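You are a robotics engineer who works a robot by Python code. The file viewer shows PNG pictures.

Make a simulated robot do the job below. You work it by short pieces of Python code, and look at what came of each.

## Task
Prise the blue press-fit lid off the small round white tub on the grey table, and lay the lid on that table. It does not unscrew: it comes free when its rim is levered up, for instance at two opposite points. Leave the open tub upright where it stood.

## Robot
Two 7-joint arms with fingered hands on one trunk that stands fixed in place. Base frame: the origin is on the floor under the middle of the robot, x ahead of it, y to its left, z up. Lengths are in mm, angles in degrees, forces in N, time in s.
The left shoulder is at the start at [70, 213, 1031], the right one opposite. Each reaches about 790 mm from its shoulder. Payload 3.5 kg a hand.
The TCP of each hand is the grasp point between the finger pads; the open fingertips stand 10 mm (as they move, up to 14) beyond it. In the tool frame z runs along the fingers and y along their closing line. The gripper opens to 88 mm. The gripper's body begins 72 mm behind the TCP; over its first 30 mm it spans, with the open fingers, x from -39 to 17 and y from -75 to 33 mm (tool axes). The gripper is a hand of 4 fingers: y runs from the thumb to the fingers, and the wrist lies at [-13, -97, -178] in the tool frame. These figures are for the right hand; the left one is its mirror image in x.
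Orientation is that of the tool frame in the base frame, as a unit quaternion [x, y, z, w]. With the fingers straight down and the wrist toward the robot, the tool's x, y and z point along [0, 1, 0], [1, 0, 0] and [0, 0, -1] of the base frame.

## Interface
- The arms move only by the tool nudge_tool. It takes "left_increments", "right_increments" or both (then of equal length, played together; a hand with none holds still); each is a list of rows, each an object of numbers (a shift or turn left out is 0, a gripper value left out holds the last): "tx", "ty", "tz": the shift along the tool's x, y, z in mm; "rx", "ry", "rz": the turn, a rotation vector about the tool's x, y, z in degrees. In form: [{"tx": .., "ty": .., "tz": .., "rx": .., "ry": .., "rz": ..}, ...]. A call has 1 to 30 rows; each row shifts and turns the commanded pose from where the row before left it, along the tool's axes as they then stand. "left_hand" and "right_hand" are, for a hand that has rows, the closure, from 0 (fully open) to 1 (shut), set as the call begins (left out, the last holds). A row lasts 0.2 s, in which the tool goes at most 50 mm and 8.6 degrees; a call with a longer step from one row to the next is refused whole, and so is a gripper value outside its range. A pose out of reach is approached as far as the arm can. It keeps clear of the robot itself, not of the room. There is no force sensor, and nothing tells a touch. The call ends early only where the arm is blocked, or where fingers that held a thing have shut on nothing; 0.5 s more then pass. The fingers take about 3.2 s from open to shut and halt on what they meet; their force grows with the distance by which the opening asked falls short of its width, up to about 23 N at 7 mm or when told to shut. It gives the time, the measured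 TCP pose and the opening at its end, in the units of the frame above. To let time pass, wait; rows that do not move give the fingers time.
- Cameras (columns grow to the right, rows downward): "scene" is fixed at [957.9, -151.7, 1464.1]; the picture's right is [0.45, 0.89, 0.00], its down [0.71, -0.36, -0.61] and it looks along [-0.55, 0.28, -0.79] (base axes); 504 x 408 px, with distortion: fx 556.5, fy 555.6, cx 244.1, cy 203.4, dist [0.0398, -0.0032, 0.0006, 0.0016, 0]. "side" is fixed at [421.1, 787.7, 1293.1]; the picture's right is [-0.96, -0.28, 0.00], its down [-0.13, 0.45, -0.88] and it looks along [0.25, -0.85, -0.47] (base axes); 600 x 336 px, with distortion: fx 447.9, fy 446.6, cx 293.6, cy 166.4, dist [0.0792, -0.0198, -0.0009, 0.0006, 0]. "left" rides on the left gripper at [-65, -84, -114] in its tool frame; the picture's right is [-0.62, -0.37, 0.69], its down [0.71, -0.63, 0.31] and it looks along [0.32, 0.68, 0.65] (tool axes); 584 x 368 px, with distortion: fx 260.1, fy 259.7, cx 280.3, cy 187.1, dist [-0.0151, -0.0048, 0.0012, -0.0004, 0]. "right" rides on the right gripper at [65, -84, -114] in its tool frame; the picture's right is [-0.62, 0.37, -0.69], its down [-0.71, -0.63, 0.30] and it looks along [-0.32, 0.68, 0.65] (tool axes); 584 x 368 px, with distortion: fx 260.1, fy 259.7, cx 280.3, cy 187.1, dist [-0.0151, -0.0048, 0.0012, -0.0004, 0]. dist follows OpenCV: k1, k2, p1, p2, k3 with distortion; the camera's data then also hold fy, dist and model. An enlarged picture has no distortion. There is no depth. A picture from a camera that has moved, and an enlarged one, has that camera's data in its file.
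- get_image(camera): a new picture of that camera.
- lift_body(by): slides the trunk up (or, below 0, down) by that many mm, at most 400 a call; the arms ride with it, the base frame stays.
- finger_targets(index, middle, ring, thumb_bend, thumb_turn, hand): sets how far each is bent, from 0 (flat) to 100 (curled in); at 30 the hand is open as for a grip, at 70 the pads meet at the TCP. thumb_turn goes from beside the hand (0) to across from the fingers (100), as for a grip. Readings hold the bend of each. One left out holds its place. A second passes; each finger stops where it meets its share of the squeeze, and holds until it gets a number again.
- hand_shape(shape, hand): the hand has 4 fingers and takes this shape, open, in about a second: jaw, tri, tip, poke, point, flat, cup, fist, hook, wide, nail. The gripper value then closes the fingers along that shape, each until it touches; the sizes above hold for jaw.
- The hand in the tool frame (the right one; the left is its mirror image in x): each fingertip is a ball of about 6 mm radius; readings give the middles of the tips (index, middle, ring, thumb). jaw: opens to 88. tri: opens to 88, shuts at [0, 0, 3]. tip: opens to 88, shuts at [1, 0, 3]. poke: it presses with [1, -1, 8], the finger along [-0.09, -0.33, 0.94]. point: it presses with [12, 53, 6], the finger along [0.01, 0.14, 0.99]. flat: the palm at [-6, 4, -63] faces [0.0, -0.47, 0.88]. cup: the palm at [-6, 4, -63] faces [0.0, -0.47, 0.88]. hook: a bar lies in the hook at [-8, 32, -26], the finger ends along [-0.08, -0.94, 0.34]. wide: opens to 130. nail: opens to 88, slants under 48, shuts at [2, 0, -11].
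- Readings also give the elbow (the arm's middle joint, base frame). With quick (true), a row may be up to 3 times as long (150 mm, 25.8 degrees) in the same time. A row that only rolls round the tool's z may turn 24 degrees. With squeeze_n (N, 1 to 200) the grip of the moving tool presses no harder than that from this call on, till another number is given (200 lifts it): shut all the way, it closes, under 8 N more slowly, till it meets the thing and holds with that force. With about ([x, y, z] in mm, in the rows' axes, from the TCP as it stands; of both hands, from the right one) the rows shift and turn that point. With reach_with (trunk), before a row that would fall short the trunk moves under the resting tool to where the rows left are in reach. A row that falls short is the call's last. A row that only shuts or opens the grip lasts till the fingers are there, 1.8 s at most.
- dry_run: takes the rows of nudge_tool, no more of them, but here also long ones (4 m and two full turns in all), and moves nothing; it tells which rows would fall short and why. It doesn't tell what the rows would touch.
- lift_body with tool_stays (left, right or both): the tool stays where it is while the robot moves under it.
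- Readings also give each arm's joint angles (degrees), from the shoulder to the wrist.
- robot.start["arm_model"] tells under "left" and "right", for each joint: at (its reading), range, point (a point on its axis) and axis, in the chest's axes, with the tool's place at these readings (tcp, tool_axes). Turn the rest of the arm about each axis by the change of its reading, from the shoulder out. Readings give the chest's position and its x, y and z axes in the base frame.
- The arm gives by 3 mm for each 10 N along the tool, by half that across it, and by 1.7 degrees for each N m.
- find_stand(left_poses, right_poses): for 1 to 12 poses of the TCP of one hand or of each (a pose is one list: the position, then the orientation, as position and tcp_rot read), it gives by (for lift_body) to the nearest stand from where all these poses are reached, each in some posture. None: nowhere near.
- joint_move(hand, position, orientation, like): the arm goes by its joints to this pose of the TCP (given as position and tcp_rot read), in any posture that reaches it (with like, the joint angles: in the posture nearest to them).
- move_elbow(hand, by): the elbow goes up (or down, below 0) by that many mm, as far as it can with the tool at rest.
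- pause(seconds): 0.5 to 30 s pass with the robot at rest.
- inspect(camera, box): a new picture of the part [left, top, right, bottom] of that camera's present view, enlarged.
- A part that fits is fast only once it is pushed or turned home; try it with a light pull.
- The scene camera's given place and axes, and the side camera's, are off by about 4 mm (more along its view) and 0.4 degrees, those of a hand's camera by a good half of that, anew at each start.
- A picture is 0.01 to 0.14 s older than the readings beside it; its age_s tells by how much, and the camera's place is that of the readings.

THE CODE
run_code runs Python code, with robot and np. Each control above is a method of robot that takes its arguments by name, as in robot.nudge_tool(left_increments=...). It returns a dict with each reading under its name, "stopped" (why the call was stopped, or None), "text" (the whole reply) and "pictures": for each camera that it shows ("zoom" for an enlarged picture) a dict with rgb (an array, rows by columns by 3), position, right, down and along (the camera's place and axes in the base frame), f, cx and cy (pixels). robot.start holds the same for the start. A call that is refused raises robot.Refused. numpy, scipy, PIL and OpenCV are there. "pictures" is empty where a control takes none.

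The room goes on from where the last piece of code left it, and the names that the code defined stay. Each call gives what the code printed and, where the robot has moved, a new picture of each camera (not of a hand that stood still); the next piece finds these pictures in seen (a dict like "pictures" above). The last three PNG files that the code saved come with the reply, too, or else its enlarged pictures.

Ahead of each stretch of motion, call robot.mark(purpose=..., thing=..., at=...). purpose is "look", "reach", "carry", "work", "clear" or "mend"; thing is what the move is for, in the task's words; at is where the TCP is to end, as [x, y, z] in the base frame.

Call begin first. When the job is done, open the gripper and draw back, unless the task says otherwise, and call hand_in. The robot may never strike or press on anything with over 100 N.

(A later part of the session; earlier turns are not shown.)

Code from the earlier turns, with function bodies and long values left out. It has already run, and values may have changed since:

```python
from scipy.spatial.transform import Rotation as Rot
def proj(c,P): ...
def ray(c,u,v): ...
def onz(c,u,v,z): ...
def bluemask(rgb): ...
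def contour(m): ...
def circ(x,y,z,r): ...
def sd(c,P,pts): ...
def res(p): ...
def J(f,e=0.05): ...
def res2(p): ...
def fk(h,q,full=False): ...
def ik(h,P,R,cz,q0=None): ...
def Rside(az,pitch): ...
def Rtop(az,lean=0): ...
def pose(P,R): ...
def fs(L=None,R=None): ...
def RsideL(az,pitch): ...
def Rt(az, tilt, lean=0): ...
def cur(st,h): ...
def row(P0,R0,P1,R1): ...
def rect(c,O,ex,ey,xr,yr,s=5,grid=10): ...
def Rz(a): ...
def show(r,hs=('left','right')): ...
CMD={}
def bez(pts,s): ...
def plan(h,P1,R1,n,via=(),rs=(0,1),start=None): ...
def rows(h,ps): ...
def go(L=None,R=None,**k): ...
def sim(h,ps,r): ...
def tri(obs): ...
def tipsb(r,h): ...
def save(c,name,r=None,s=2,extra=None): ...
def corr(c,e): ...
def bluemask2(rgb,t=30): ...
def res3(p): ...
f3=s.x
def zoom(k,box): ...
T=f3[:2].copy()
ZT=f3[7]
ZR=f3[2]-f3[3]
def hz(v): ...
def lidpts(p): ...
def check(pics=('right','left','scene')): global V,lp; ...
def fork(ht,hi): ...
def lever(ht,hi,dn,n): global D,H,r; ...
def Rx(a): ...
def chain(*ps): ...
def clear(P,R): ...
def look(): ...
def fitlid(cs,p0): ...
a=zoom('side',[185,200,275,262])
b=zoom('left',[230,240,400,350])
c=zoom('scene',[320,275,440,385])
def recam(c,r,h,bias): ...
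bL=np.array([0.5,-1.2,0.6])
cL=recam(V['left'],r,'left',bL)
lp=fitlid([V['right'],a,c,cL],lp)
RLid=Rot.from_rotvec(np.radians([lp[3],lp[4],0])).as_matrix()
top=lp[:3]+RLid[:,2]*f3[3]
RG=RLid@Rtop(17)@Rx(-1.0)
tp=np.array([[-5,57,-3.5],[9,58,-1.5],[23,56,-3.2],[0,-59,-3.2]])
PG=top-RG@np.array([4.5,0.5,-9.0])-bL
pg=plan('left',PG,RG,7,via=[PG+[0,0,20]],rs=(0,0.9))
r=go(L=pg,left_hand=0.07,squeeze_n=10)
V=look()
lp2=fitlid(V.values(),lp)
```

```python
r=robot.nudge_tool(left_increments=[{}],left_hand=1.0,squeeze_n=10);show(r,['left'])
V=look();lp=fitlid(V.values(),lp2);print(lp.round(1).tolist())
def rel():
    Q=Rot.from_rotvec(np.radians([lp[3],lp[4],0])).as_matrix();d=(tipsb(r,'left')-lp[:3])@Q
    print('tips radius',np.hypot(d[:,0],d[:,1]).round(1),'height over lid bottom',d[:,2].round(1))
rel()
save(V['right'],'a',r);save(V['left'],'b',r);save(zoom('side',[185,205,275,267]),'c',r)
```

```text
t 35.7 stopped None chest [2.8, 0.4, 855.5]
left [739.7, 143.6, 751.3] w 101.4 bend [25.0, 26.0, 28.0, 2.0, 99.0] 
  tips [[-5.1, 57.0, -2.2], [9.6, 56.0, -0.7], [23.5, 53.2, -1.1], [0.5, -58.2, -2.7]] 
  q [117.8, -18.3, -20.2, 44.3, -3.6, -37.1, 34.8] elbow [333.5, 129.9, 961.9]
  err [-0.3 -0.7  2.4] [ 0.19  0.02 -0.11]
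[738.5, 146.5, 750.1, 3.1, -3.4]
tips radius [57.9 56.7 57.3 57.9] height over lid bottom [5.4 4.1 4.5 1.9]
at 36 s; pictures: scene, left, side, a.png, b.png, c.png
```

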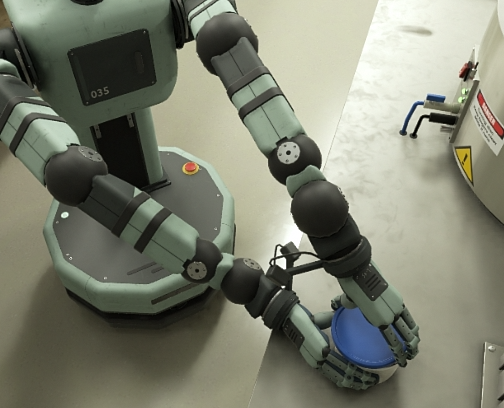

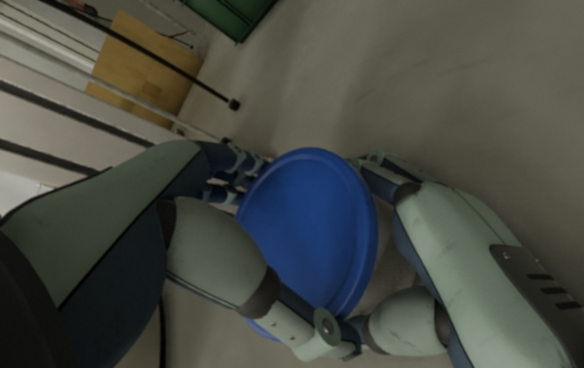

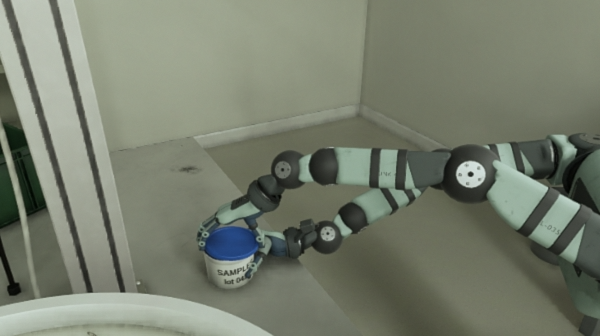

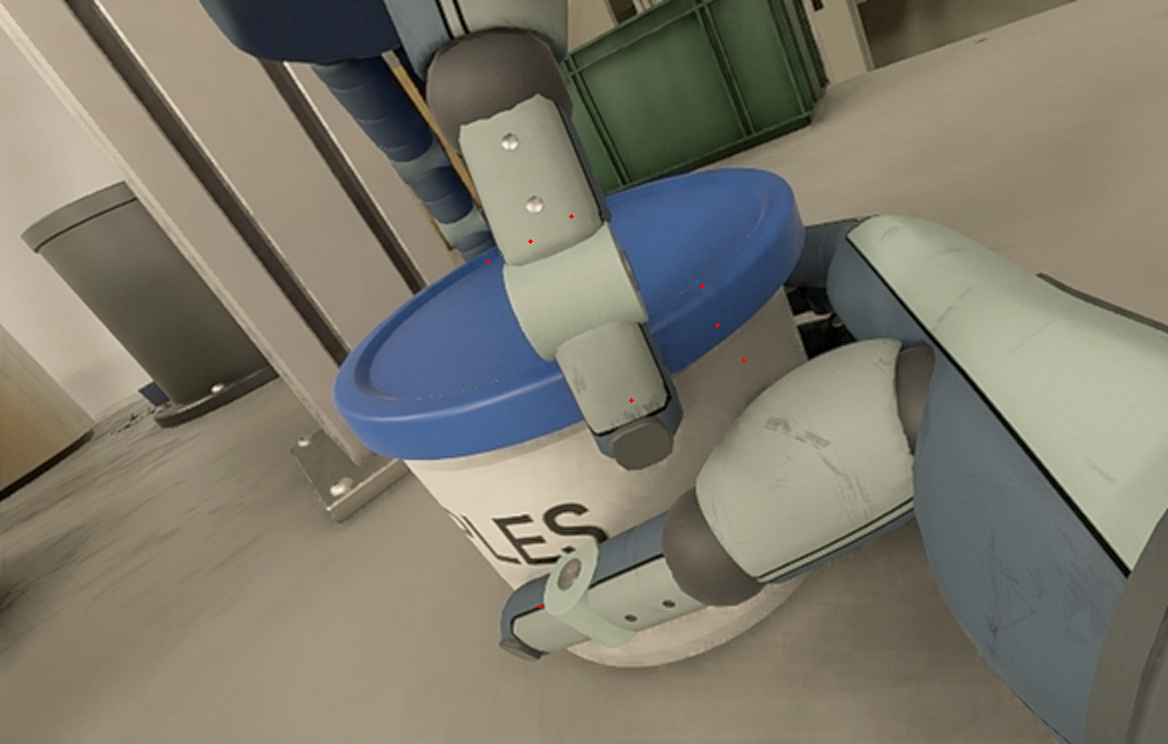

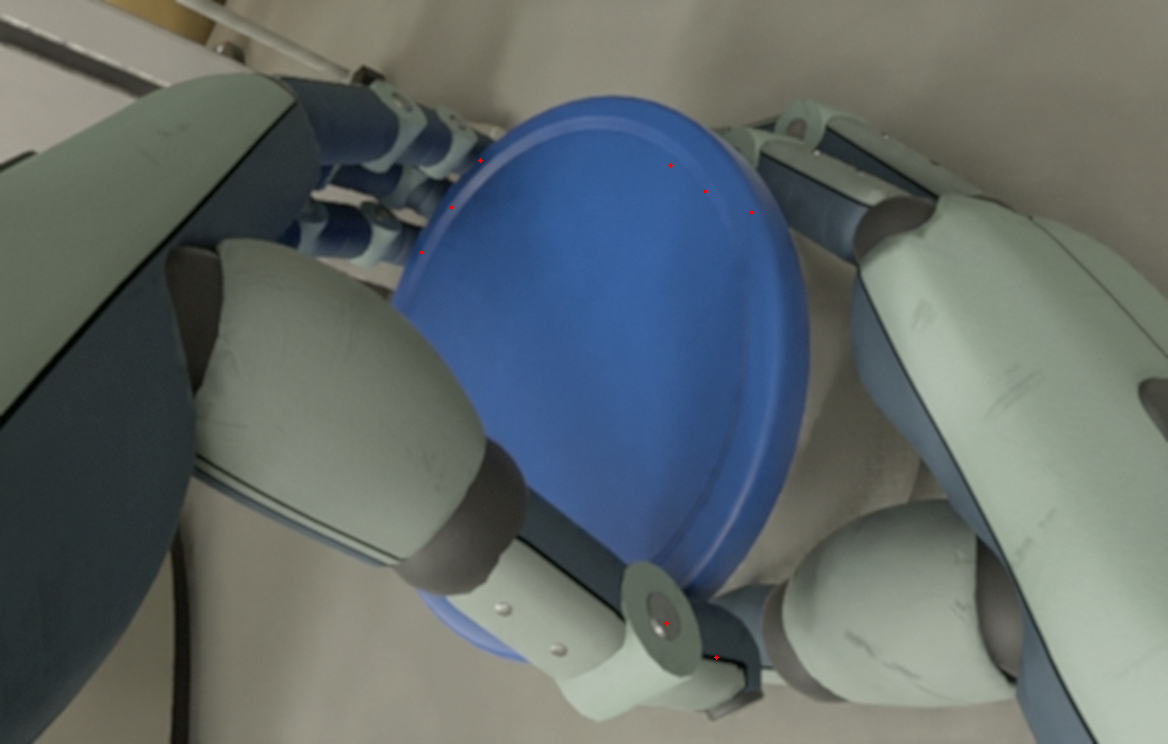

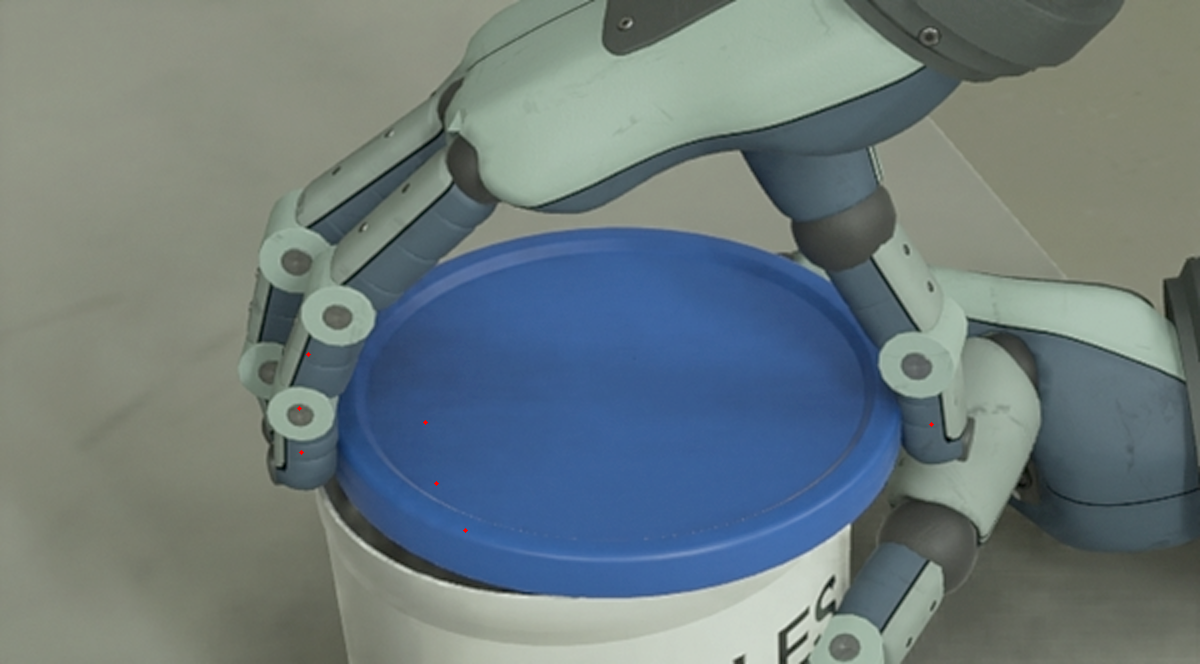

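```python
P,R=CMD['left'];P1=P+[-1.5,0,24]
robot.mark(purpose='carry',thing='blue lid',at=[float(v) for v in P1])
r=go(L=plan('left',P1,R,5));show(r)
V=look();lp=fitlid(V.values(),lp+[-1.5,0,22,0,0]);print(lp.round(1).tolist());rel()
save(V['right'],'a',r);save(V['left'],'b',r);save(V['side'],'c',r)
```

```text
t 37.2 stopped None chest [3.0, 0.3, 855.5]
left [737.8, 141.2, 773.5] w 100.1 bend [25.0, 26.0, 28.0, 5.0, 97.0] 
  tips [[-5.1, 57.0, -2.2], [9.6, 56.0, -0.7], [23.5, 53.2, -1.1], [-0.9, -58.6, -3.8]] 
  q [119.5, -17.8, -19.9, 42.9, -4.2, -40.0, 34.3] elbow [331.1, 132.0, 971.0]
  err [-0.7 -3.1  0.6] [0.23 0.26 0.15]
right [742.7, 147.1, 710.8] w 84.6 bend [29.0, 31.0, 34.0, 37.0, 96.0] 
  tips [[5.7, 52.4, 0.2], [-7.6, 48.9, 2.9], [-21.3, 45.4, 1.2], [1.1, -51.1, 1.0]] 
  q [89.6, -11.4, 45.2, 38.8, -7.4, 26.0, 26.4] elbow [356.4, -136.1, 833.7]
  err [ 0.7 -0.4  2.8] [-0.   -0.3  -0.14]
[737.7, 145.1, 770.5, 5.2, -2.3]
tips radius [56.6 55.4 55.9 59.8] height over lid bottom [8.  6.  5.9 4.8]
at 37 s; pictures: scene, left, side, a.png, b.png, c.png
```

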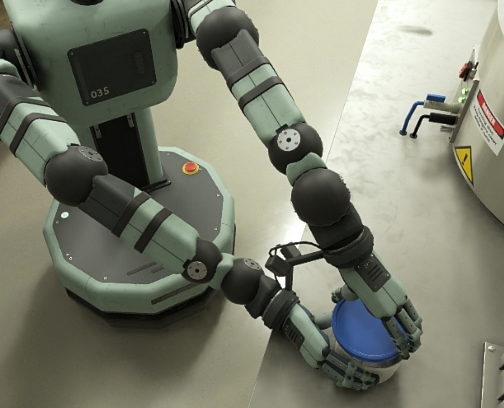

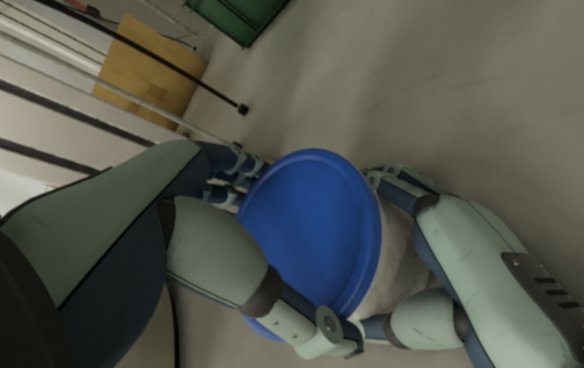

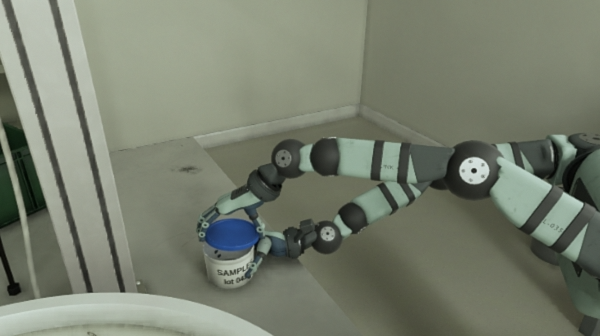

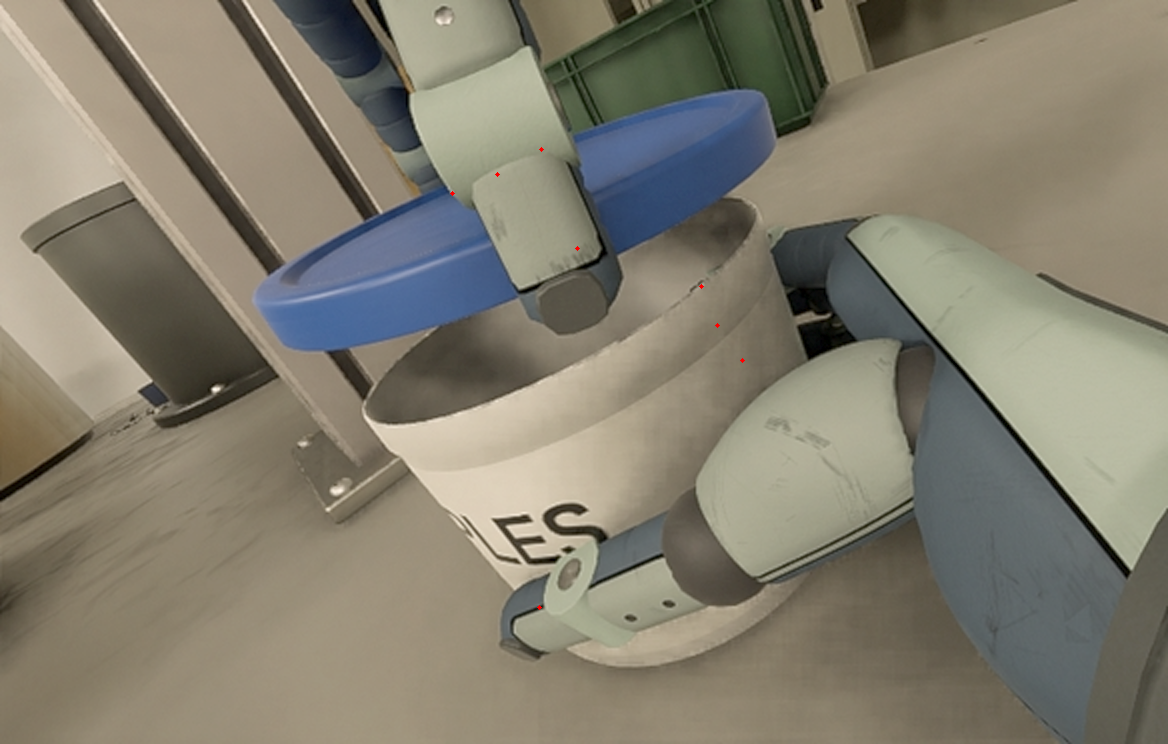

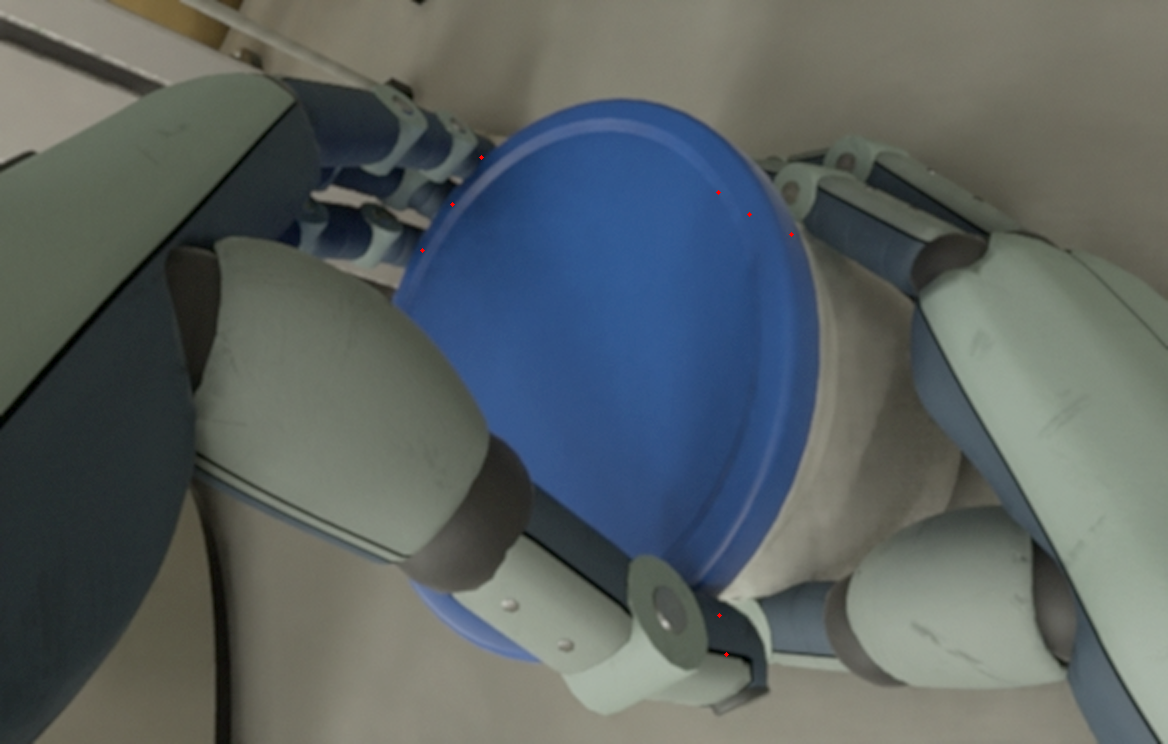

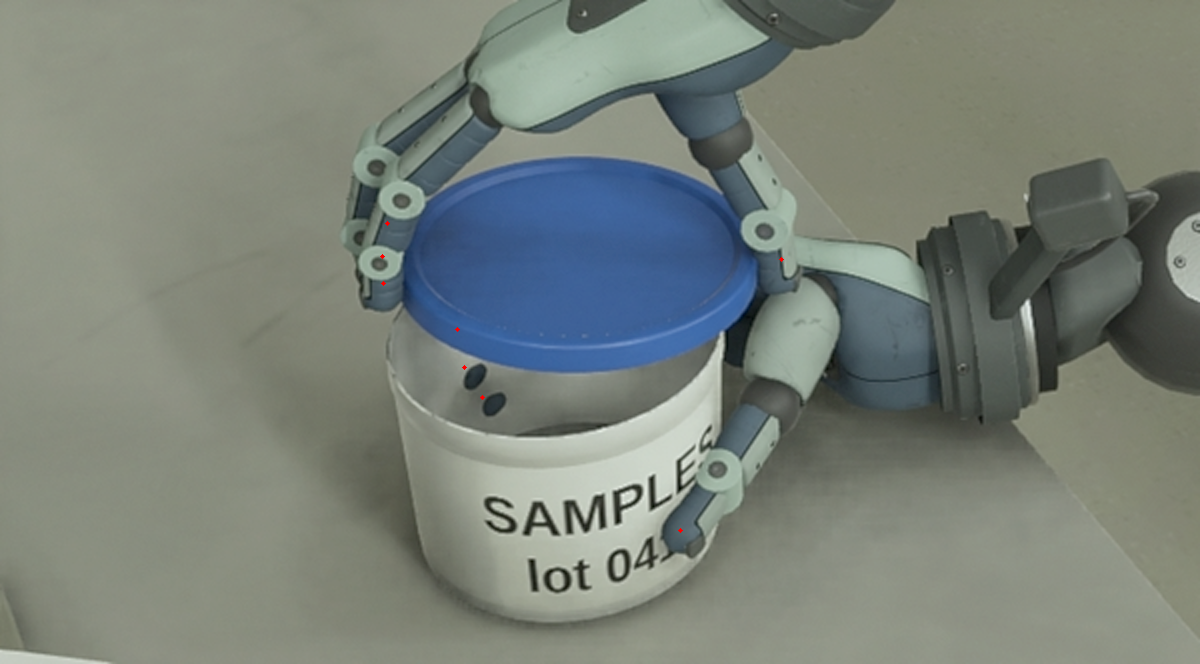

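```python
P,R=CMD['left'];Ql=Rot.from_rotvec(np.radians([lp[3],lp[4],0])).as_matrix()
Q=Rz(-6)@Ql.T
LT=np.array([622,282,ZT+3.5])
P1=LT+Q@(P+bL-lp[:3])-bL;R1=Q@R
dl=P1-P
pc=plan('left',P1,R1,14,via=[P+[0.55*dl[0],0.55*dl[1],10],np.r_[P1[:2],P[2]+10],P1+[0,0,25]],rs=(0,0.8))
for p,q in pc:
    l=p+q@(R.T@(lp[:3]-P));print(np.linalg.norm(l[:2]-[743,150]).round(),l[2].round(),end=' | ')
d=robot.dry_run(left_increments=rows('left',pc));print(d['text']);assert 'every row is in reach' in d['text']
robot.mark(purpose='carry',thing='blue lid',at=[float(v) for v in P1])
r=go(L=pc);show(r)
def around(k,X,w,h):
    c=robot.get_image(camera=k)['pictures'][k];u,v=proj(c,X)[0];H_,W_=c['rgb'].shape[:2]
    return zoom(k,[max(0,u-w),max(0,v-h),min(W_,u+w),min(H_,v+h)])
V=dict(left=zoom('left',[160,115,440,368]),scene=around('scene',LT,60,50),side=around('side',LT+[0,0,30],60,40))
lp=fitlid([V['left'],V['scene']],np.r_[LT,0,0]);print(lp.round(1).tolist());rel();print(tipsb(r,'left').round(1))
for k in V: save(V[k],k,r)
```

```text
14.0 772.0 | 32.0 773.0 | 55.0 774.0 | 81.0 774.0 | 106.0 771.0 | 129.0 765.0 | 148.0 755.0 | 162.0 743.0 | 171.0 728.0 | 176.0 714.0 | 178.0 702.0 | 179.0 692.0 | 179.0 686.0 | 179.0 682.0 | every row is in reach
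left fingertips at the last pose, as now bent (base frame): [[679.0, 286.0, 690.0], [675.0, 300.0, 688.0], [670.0, 313.0, 688.0], [566.0, 267.0, 686.0]]
t 41.1 stopped None chest [3.0, 0.1, 857.2]
left [622.4, 279.9, 687.8] w 99.7 bend [25.0, 26.0, 28.0, 5.0, 98.0] 
  tips [[-5.1, 57.0, -2.2], [9.1, 55.6, 0.9], [23.5, 53.2, -1.1], [0.4, -56.8, -3.0]] 
  q [134.8, -5.5, -19.8, 92.5, -14.0, -3.6, 14.2] elbow [298.0, 195.8, 1045.4]
  err [-0.3 -1.4  3.1] [0.32 0.27 0.57]
right [742.9, 147.4, 710.8] w 84.9 bend [29.0, 31.0, 34.0, 37.0, 96.0] 
  tips [[5.7, 52.4, 0.2], [-7.9, 49.2, 3.9], [-21.3, 45.4, 1.2], [1.1, -51.1, 1.0]] 
  q [89.4, -11.5, 45.2, 38.5, -7.4, 25.9, 26.4] elbow [354.3, -133.2, 834.3]
  err [ 0.9 -0.1  2.8] [ 0.03 -0.2  -0.26]
[623.2, 282.7, 684.3, -7.6, -4.3]
tips radius [56.5 54.8 55.8 58. ] height over lid bottom [4.3 2.9 6.6 6.6]
[[679.1 286.5 692.4]
 [675.  300.1 688.9]
 [669.6 313.7 690.4]
 [566.6 268.8 688.5]]
at 41 s; pictures: scene, left, side, left.png, scene.png, side.png
```

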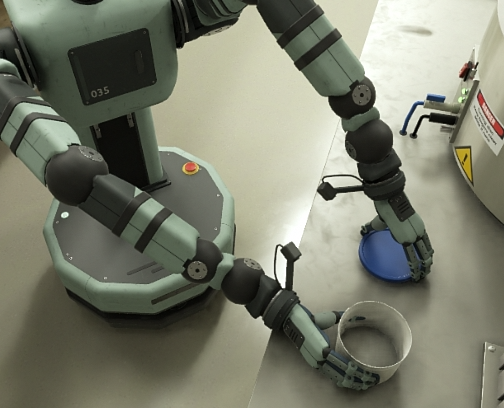

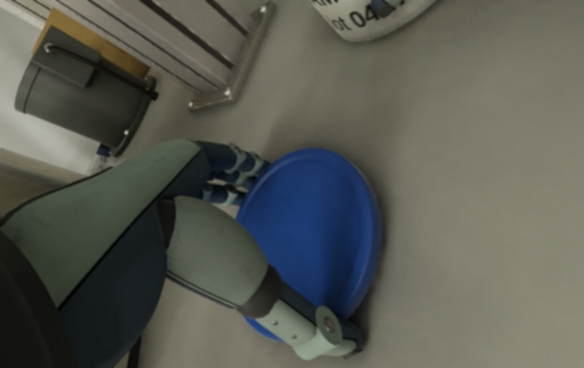

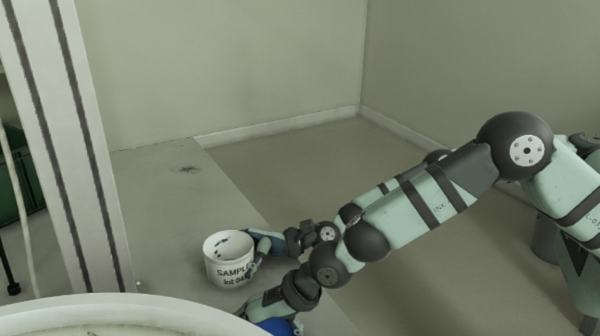

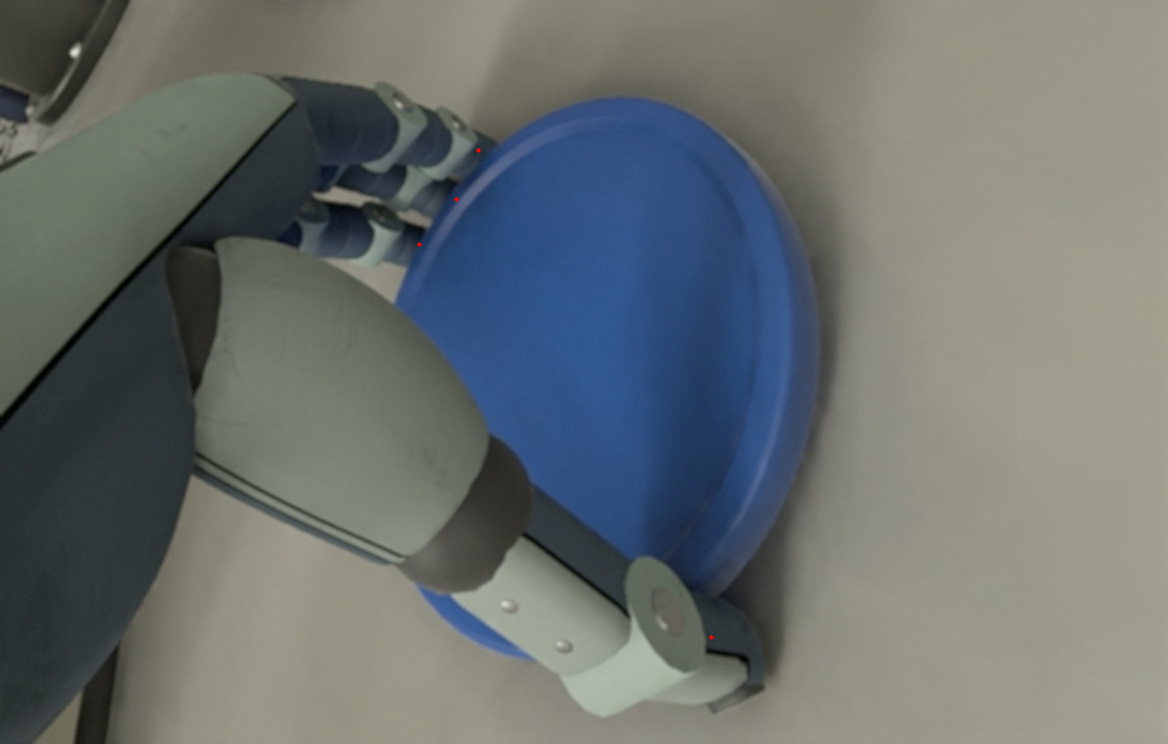

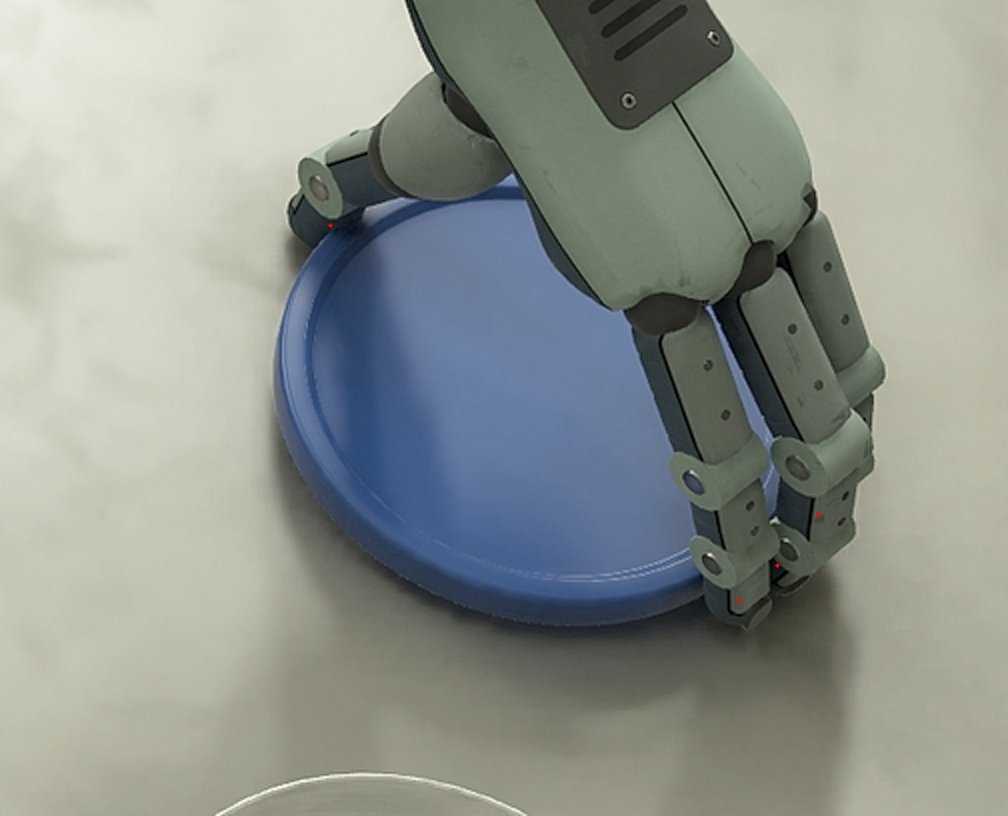

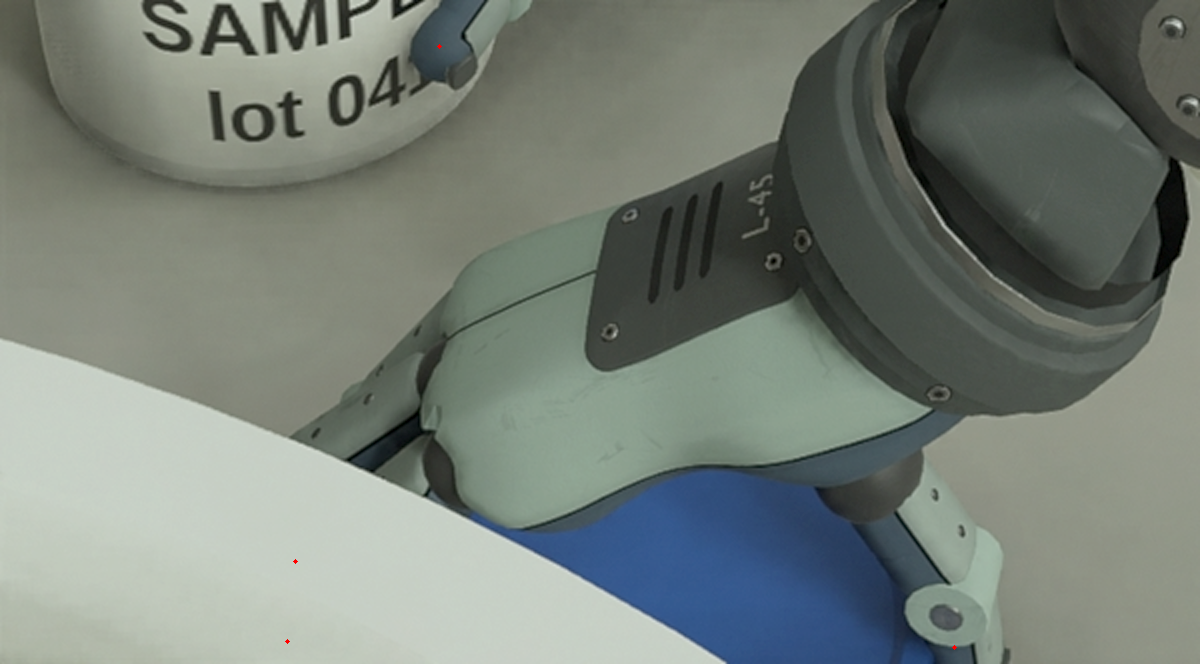

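```python
P,R=CMD['left'];P1=P-[0,0,2.5]
Pr,Rr=CMD['right'];Pr1=Pr+[0,0,1.5]
robot.mark(purpose='carry',thing='blue lid',at=[float(v) for v in P1])
r=go(L=plan('left',P1,R,2),R=plan('right',Pr1,Rr,2));show(r)
robot.mark(purpose='clear',thing='blue lid and white tub',at=[float(v) for v in P1])
r=robot.nudge_tool(left_increments=[{}],right_increments=[{}],left_hand=0.0,right_hand=0.0);show(r)
save(zoom('scene',[290,200,470,408]),'a',r,extra=np.r_[circ(*T,ZT,44)[::5],circ(*T,ZR+7.5,50)[::5]]);save(zoom('right',[60,50,420,368]),'b',r)
```

```text
t 41.9 stopped None chest [2.8, 0.0, 857.2]
left [621.1, 279.9, 685.2] w 99.7 bend [25.0, 26.0, 28.0, 5.0, 98.0] 
  tips [[-5.1, 57.0, -2.2], [9.1, 55.6, 0.9], [23.1, 51.5, -0.4], [0.4, -56.8, -3.0]] 
  q [134.6, -5.4, -19.7, 92.4, -14.0, -3.7, 14.2] elbow [298.6, 194.4, 1044.4]
  err [-1.6 -1.4  3. ] [0.32 0.27 0.57]
right [742.5, 147.8, 710.9] w 84.9 bend [29.0, 31.0, 34.0, 37.0, 96.0] 
  tips [[5.7, 52.4, 0.2], [-7.9, 49.2, 3.9], [-21.3, 45.4, 1.2], [1.1, -51.1, 1.0]] 
  q [89.4, -11.6, 45.2, 38.5, -7.3, 25.9, 26.4] elbow [354.3, -133.2, 834.3]
  err [0.5 0.3 1.4] [-0.1  -0.18 -0.29]
t 43.5 stopped None chest [3.5, 0.3, 857.1]
left [622.6, 279.9, 682.9] w 129.7 bend [13.0, 15.0, 12.0, 0.0, 100.0] 
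  tips [[-4.6, 70.6, -13.0], [10.0, 71.4, -10.9], [22.8, 71.6, -14.7], [0.6, -70.8, -13.0]] 
  q [134.5, -5.5, -19.7, 92.7, -13.9, -3.2, 14.2] elbow [299.6, 194.3, 1045.6]
  err [-0.1 -1.4  0.7] [0.41 0.19 0.57]
right [742.6, 146.7, 711.5] w 129.8 bend [13.0, 15.0, 13.0, 0.0, 100.0] 
  tips [[5.1, 70.0, -11.7], [-8.9, 70.4, -10.9], [-22.7, 70.4, -12.6], [1.0, -71.0, -13.2]] 
  q [89.6, -11.4, 45.1, 39.0, -7.4, 26.3, 26.3] elbow [353.7, -135.3, 833.0]
  err [ 0.6 -0.8  2. ] [-0.1  -0.18 -0.29]
at 44 s; pictures: scene, right, left, side, a.png, b.png
```

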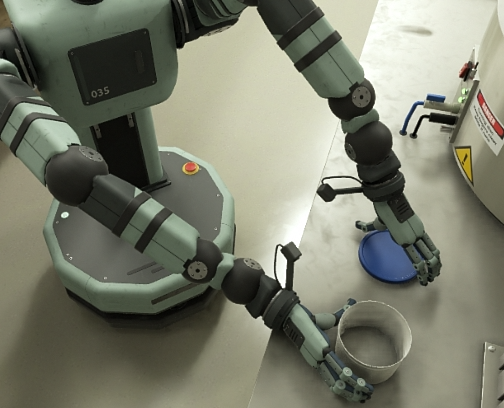

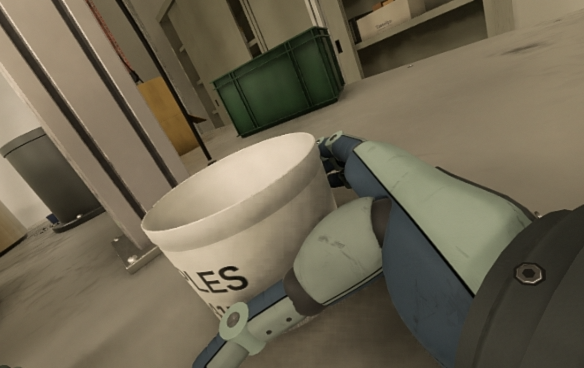

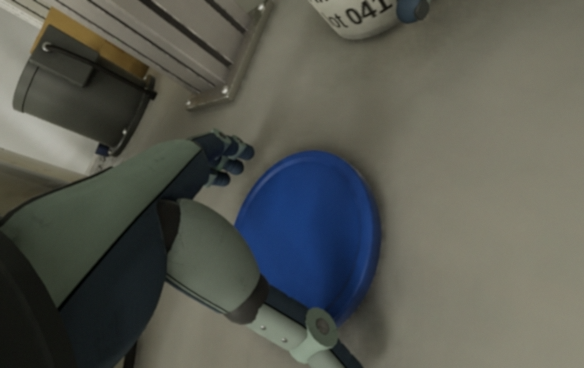

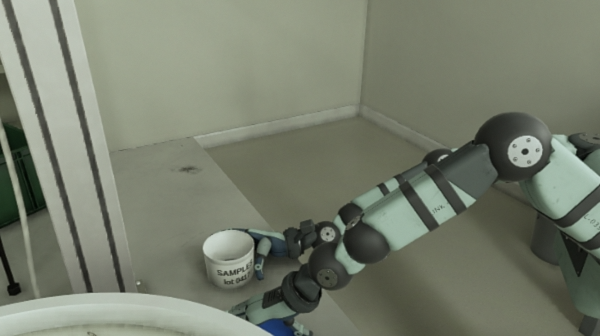

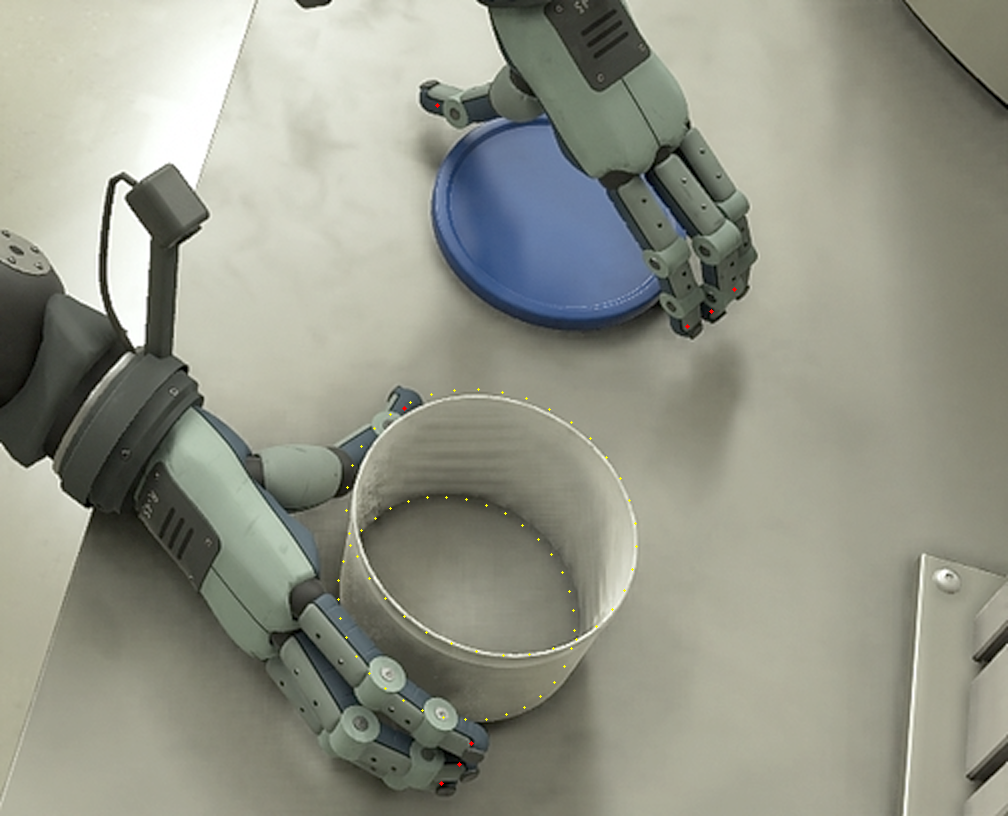

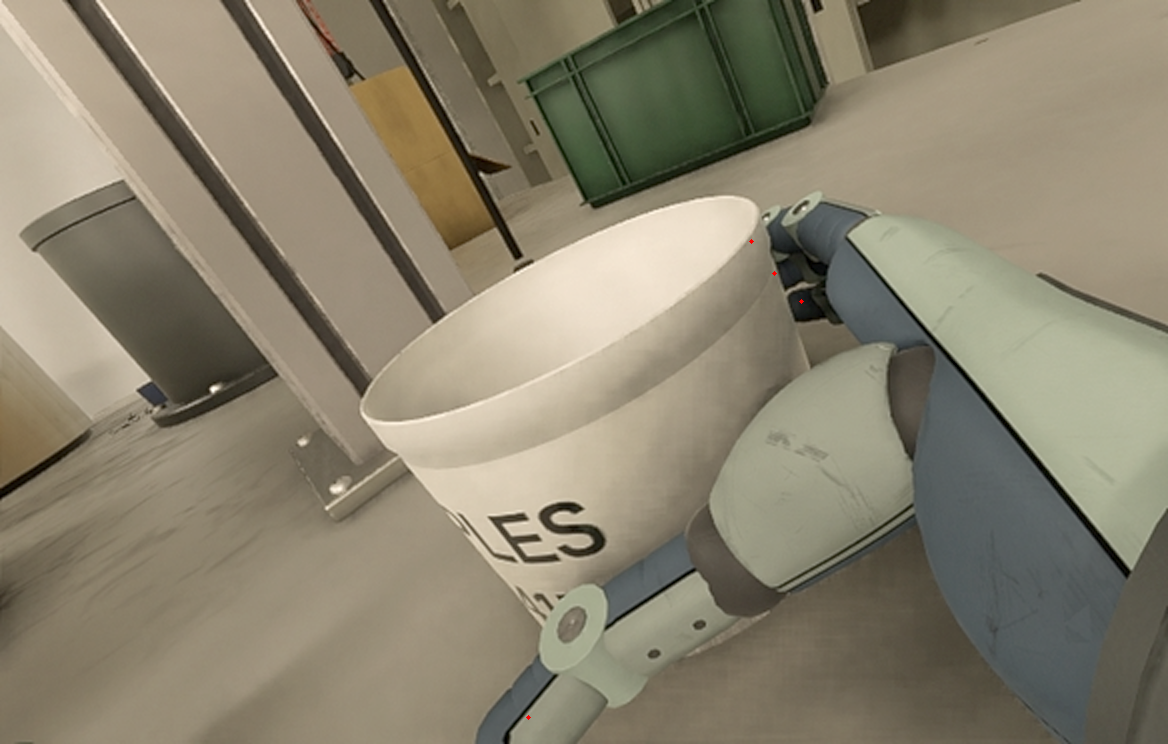

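```python
P,R=CMD['left'];P1=P+[-70,10,140]
Pr,Rr=CMD['right'];Pr1=Pr-160*Rr[:,2]+[0,0,55]
a_=plan('left',P1,R,9,via=[P+[0,0,80]]);b_=plan('right',Pr1,Rr,9,via=[Pr-100*Rr[:,2]])
d=robot.dry_run(left_increments=rows('left',a_),right_increments=rows('right',b_));print(d['text']);assert 'every row is in reach' in d['text']
robot.mark(purpose='clear',thing='blue lid and white tub',at=[float(v) for v in P1])
r=go(L=a_,R=b_);show(r)
save(zoom('scene',[290,200,470,408]),'a',None,extra=np.r_[circ(*T,ZT,44)[::5],circ(*T,ZR+7.5,50)[::5]])
save(zoom('side',[170,215,340,336]),'b',None,extra=circ(*T,ZR+7.5,50)[::5])
```

```text
every row is in reach
left fingertips at the last pose, as now bent (base frame): [[621.0, 298.0, 839.0], [619.0, 313.0, 837.0], [617.0, 326.0, 840.0], [482.0, 275.0, 833.0]]
right fingertips at the last pose, as now bent (base frame): [[725.0, -31.0, 816.0], [727.0, -34.0, 802.0], [725.0, -39.0, 789.0], [600.0, 29.0, 792.0]]
t 46.4 stopped None chest [3.0, -0.4, 857.1]
left [553.0, 288.0, 823.7] w 129.7 bend [13.0, 15.0, 12.0, 0.0, 100.0] 
  tips [[-4.6, 70.6, -13.0], [10.0, 71.4, -10.9], [22.8, 71.4, -15.0], [0.6, -70.8, -13.0]] 
  q [159.5, -7.7, -23.6, 104.4, -18.7, -17.2, 10.0] elbow [197.0, 186.3, 1124.3]
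  err [ 0.3 -3.3  1.5] [0.41 0.19 0.57]
right [668.9, 9.1, 798.9] w 129.9 bend [13.0, 15.0, 12.0, 0.0, 100.0] 
  tips [[5.1, 70.0, -11.7], [-8.9, 70.4, -10.9], [-22.5, 70.6, -13.6], [1.0, -71.0, -13.2]] 
  q [117.3, 19.0, 40.0, 93.7, -14.0, 39.7, 21.5] elbow [336.2, -292.2, 969.2]
  err [ 0.4 -0.2  1.1] [-0.1  -0.18 -0.29]
at 46 s; pictures: scene, right, left, side, a.png, b.png
```

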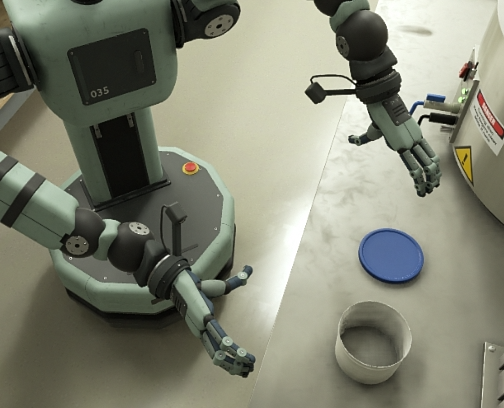

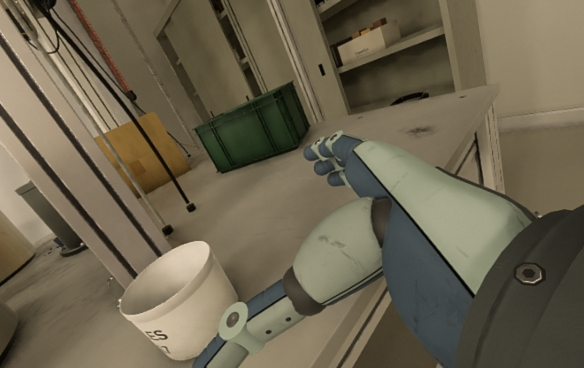

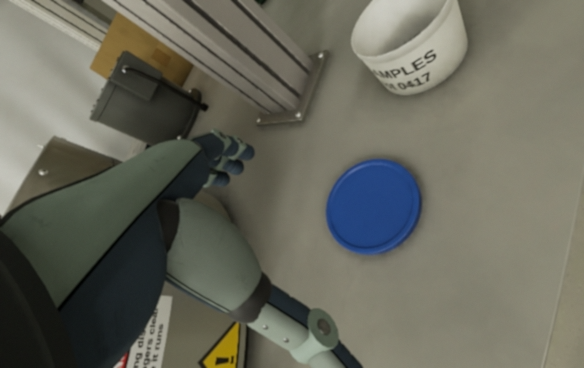

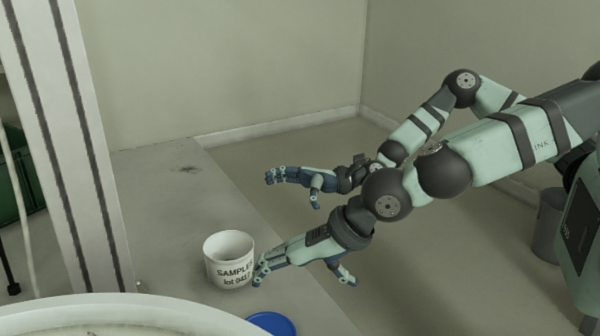

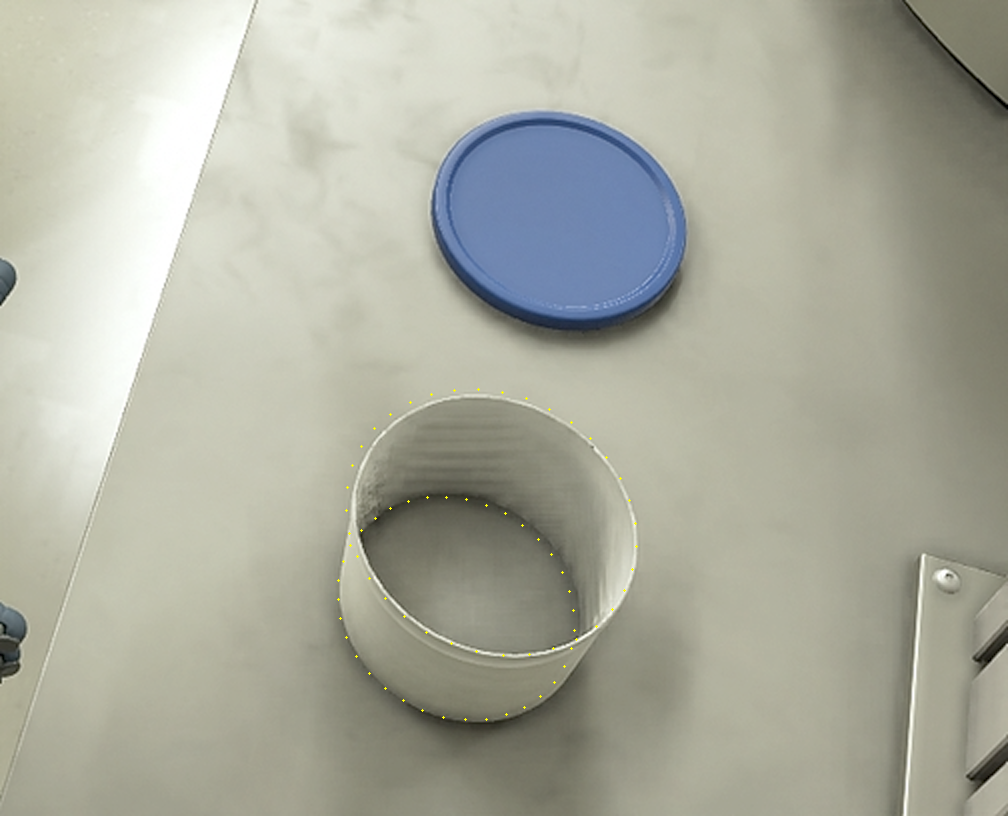

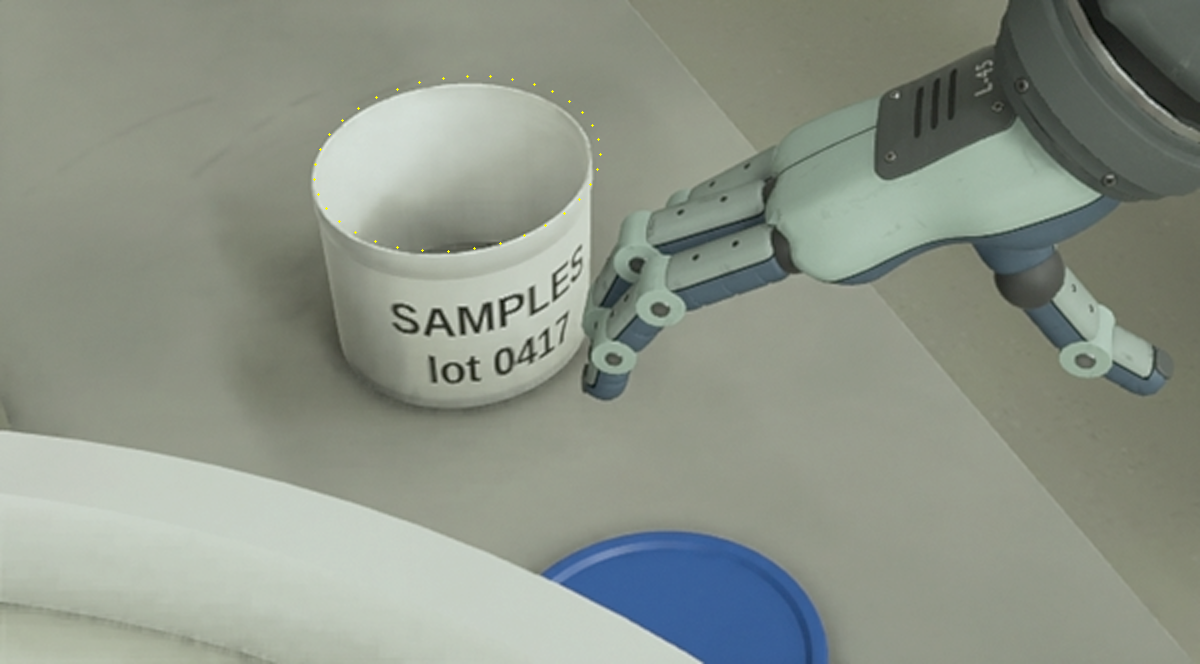

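Request:
hand_in()

```text
Handed in.
```

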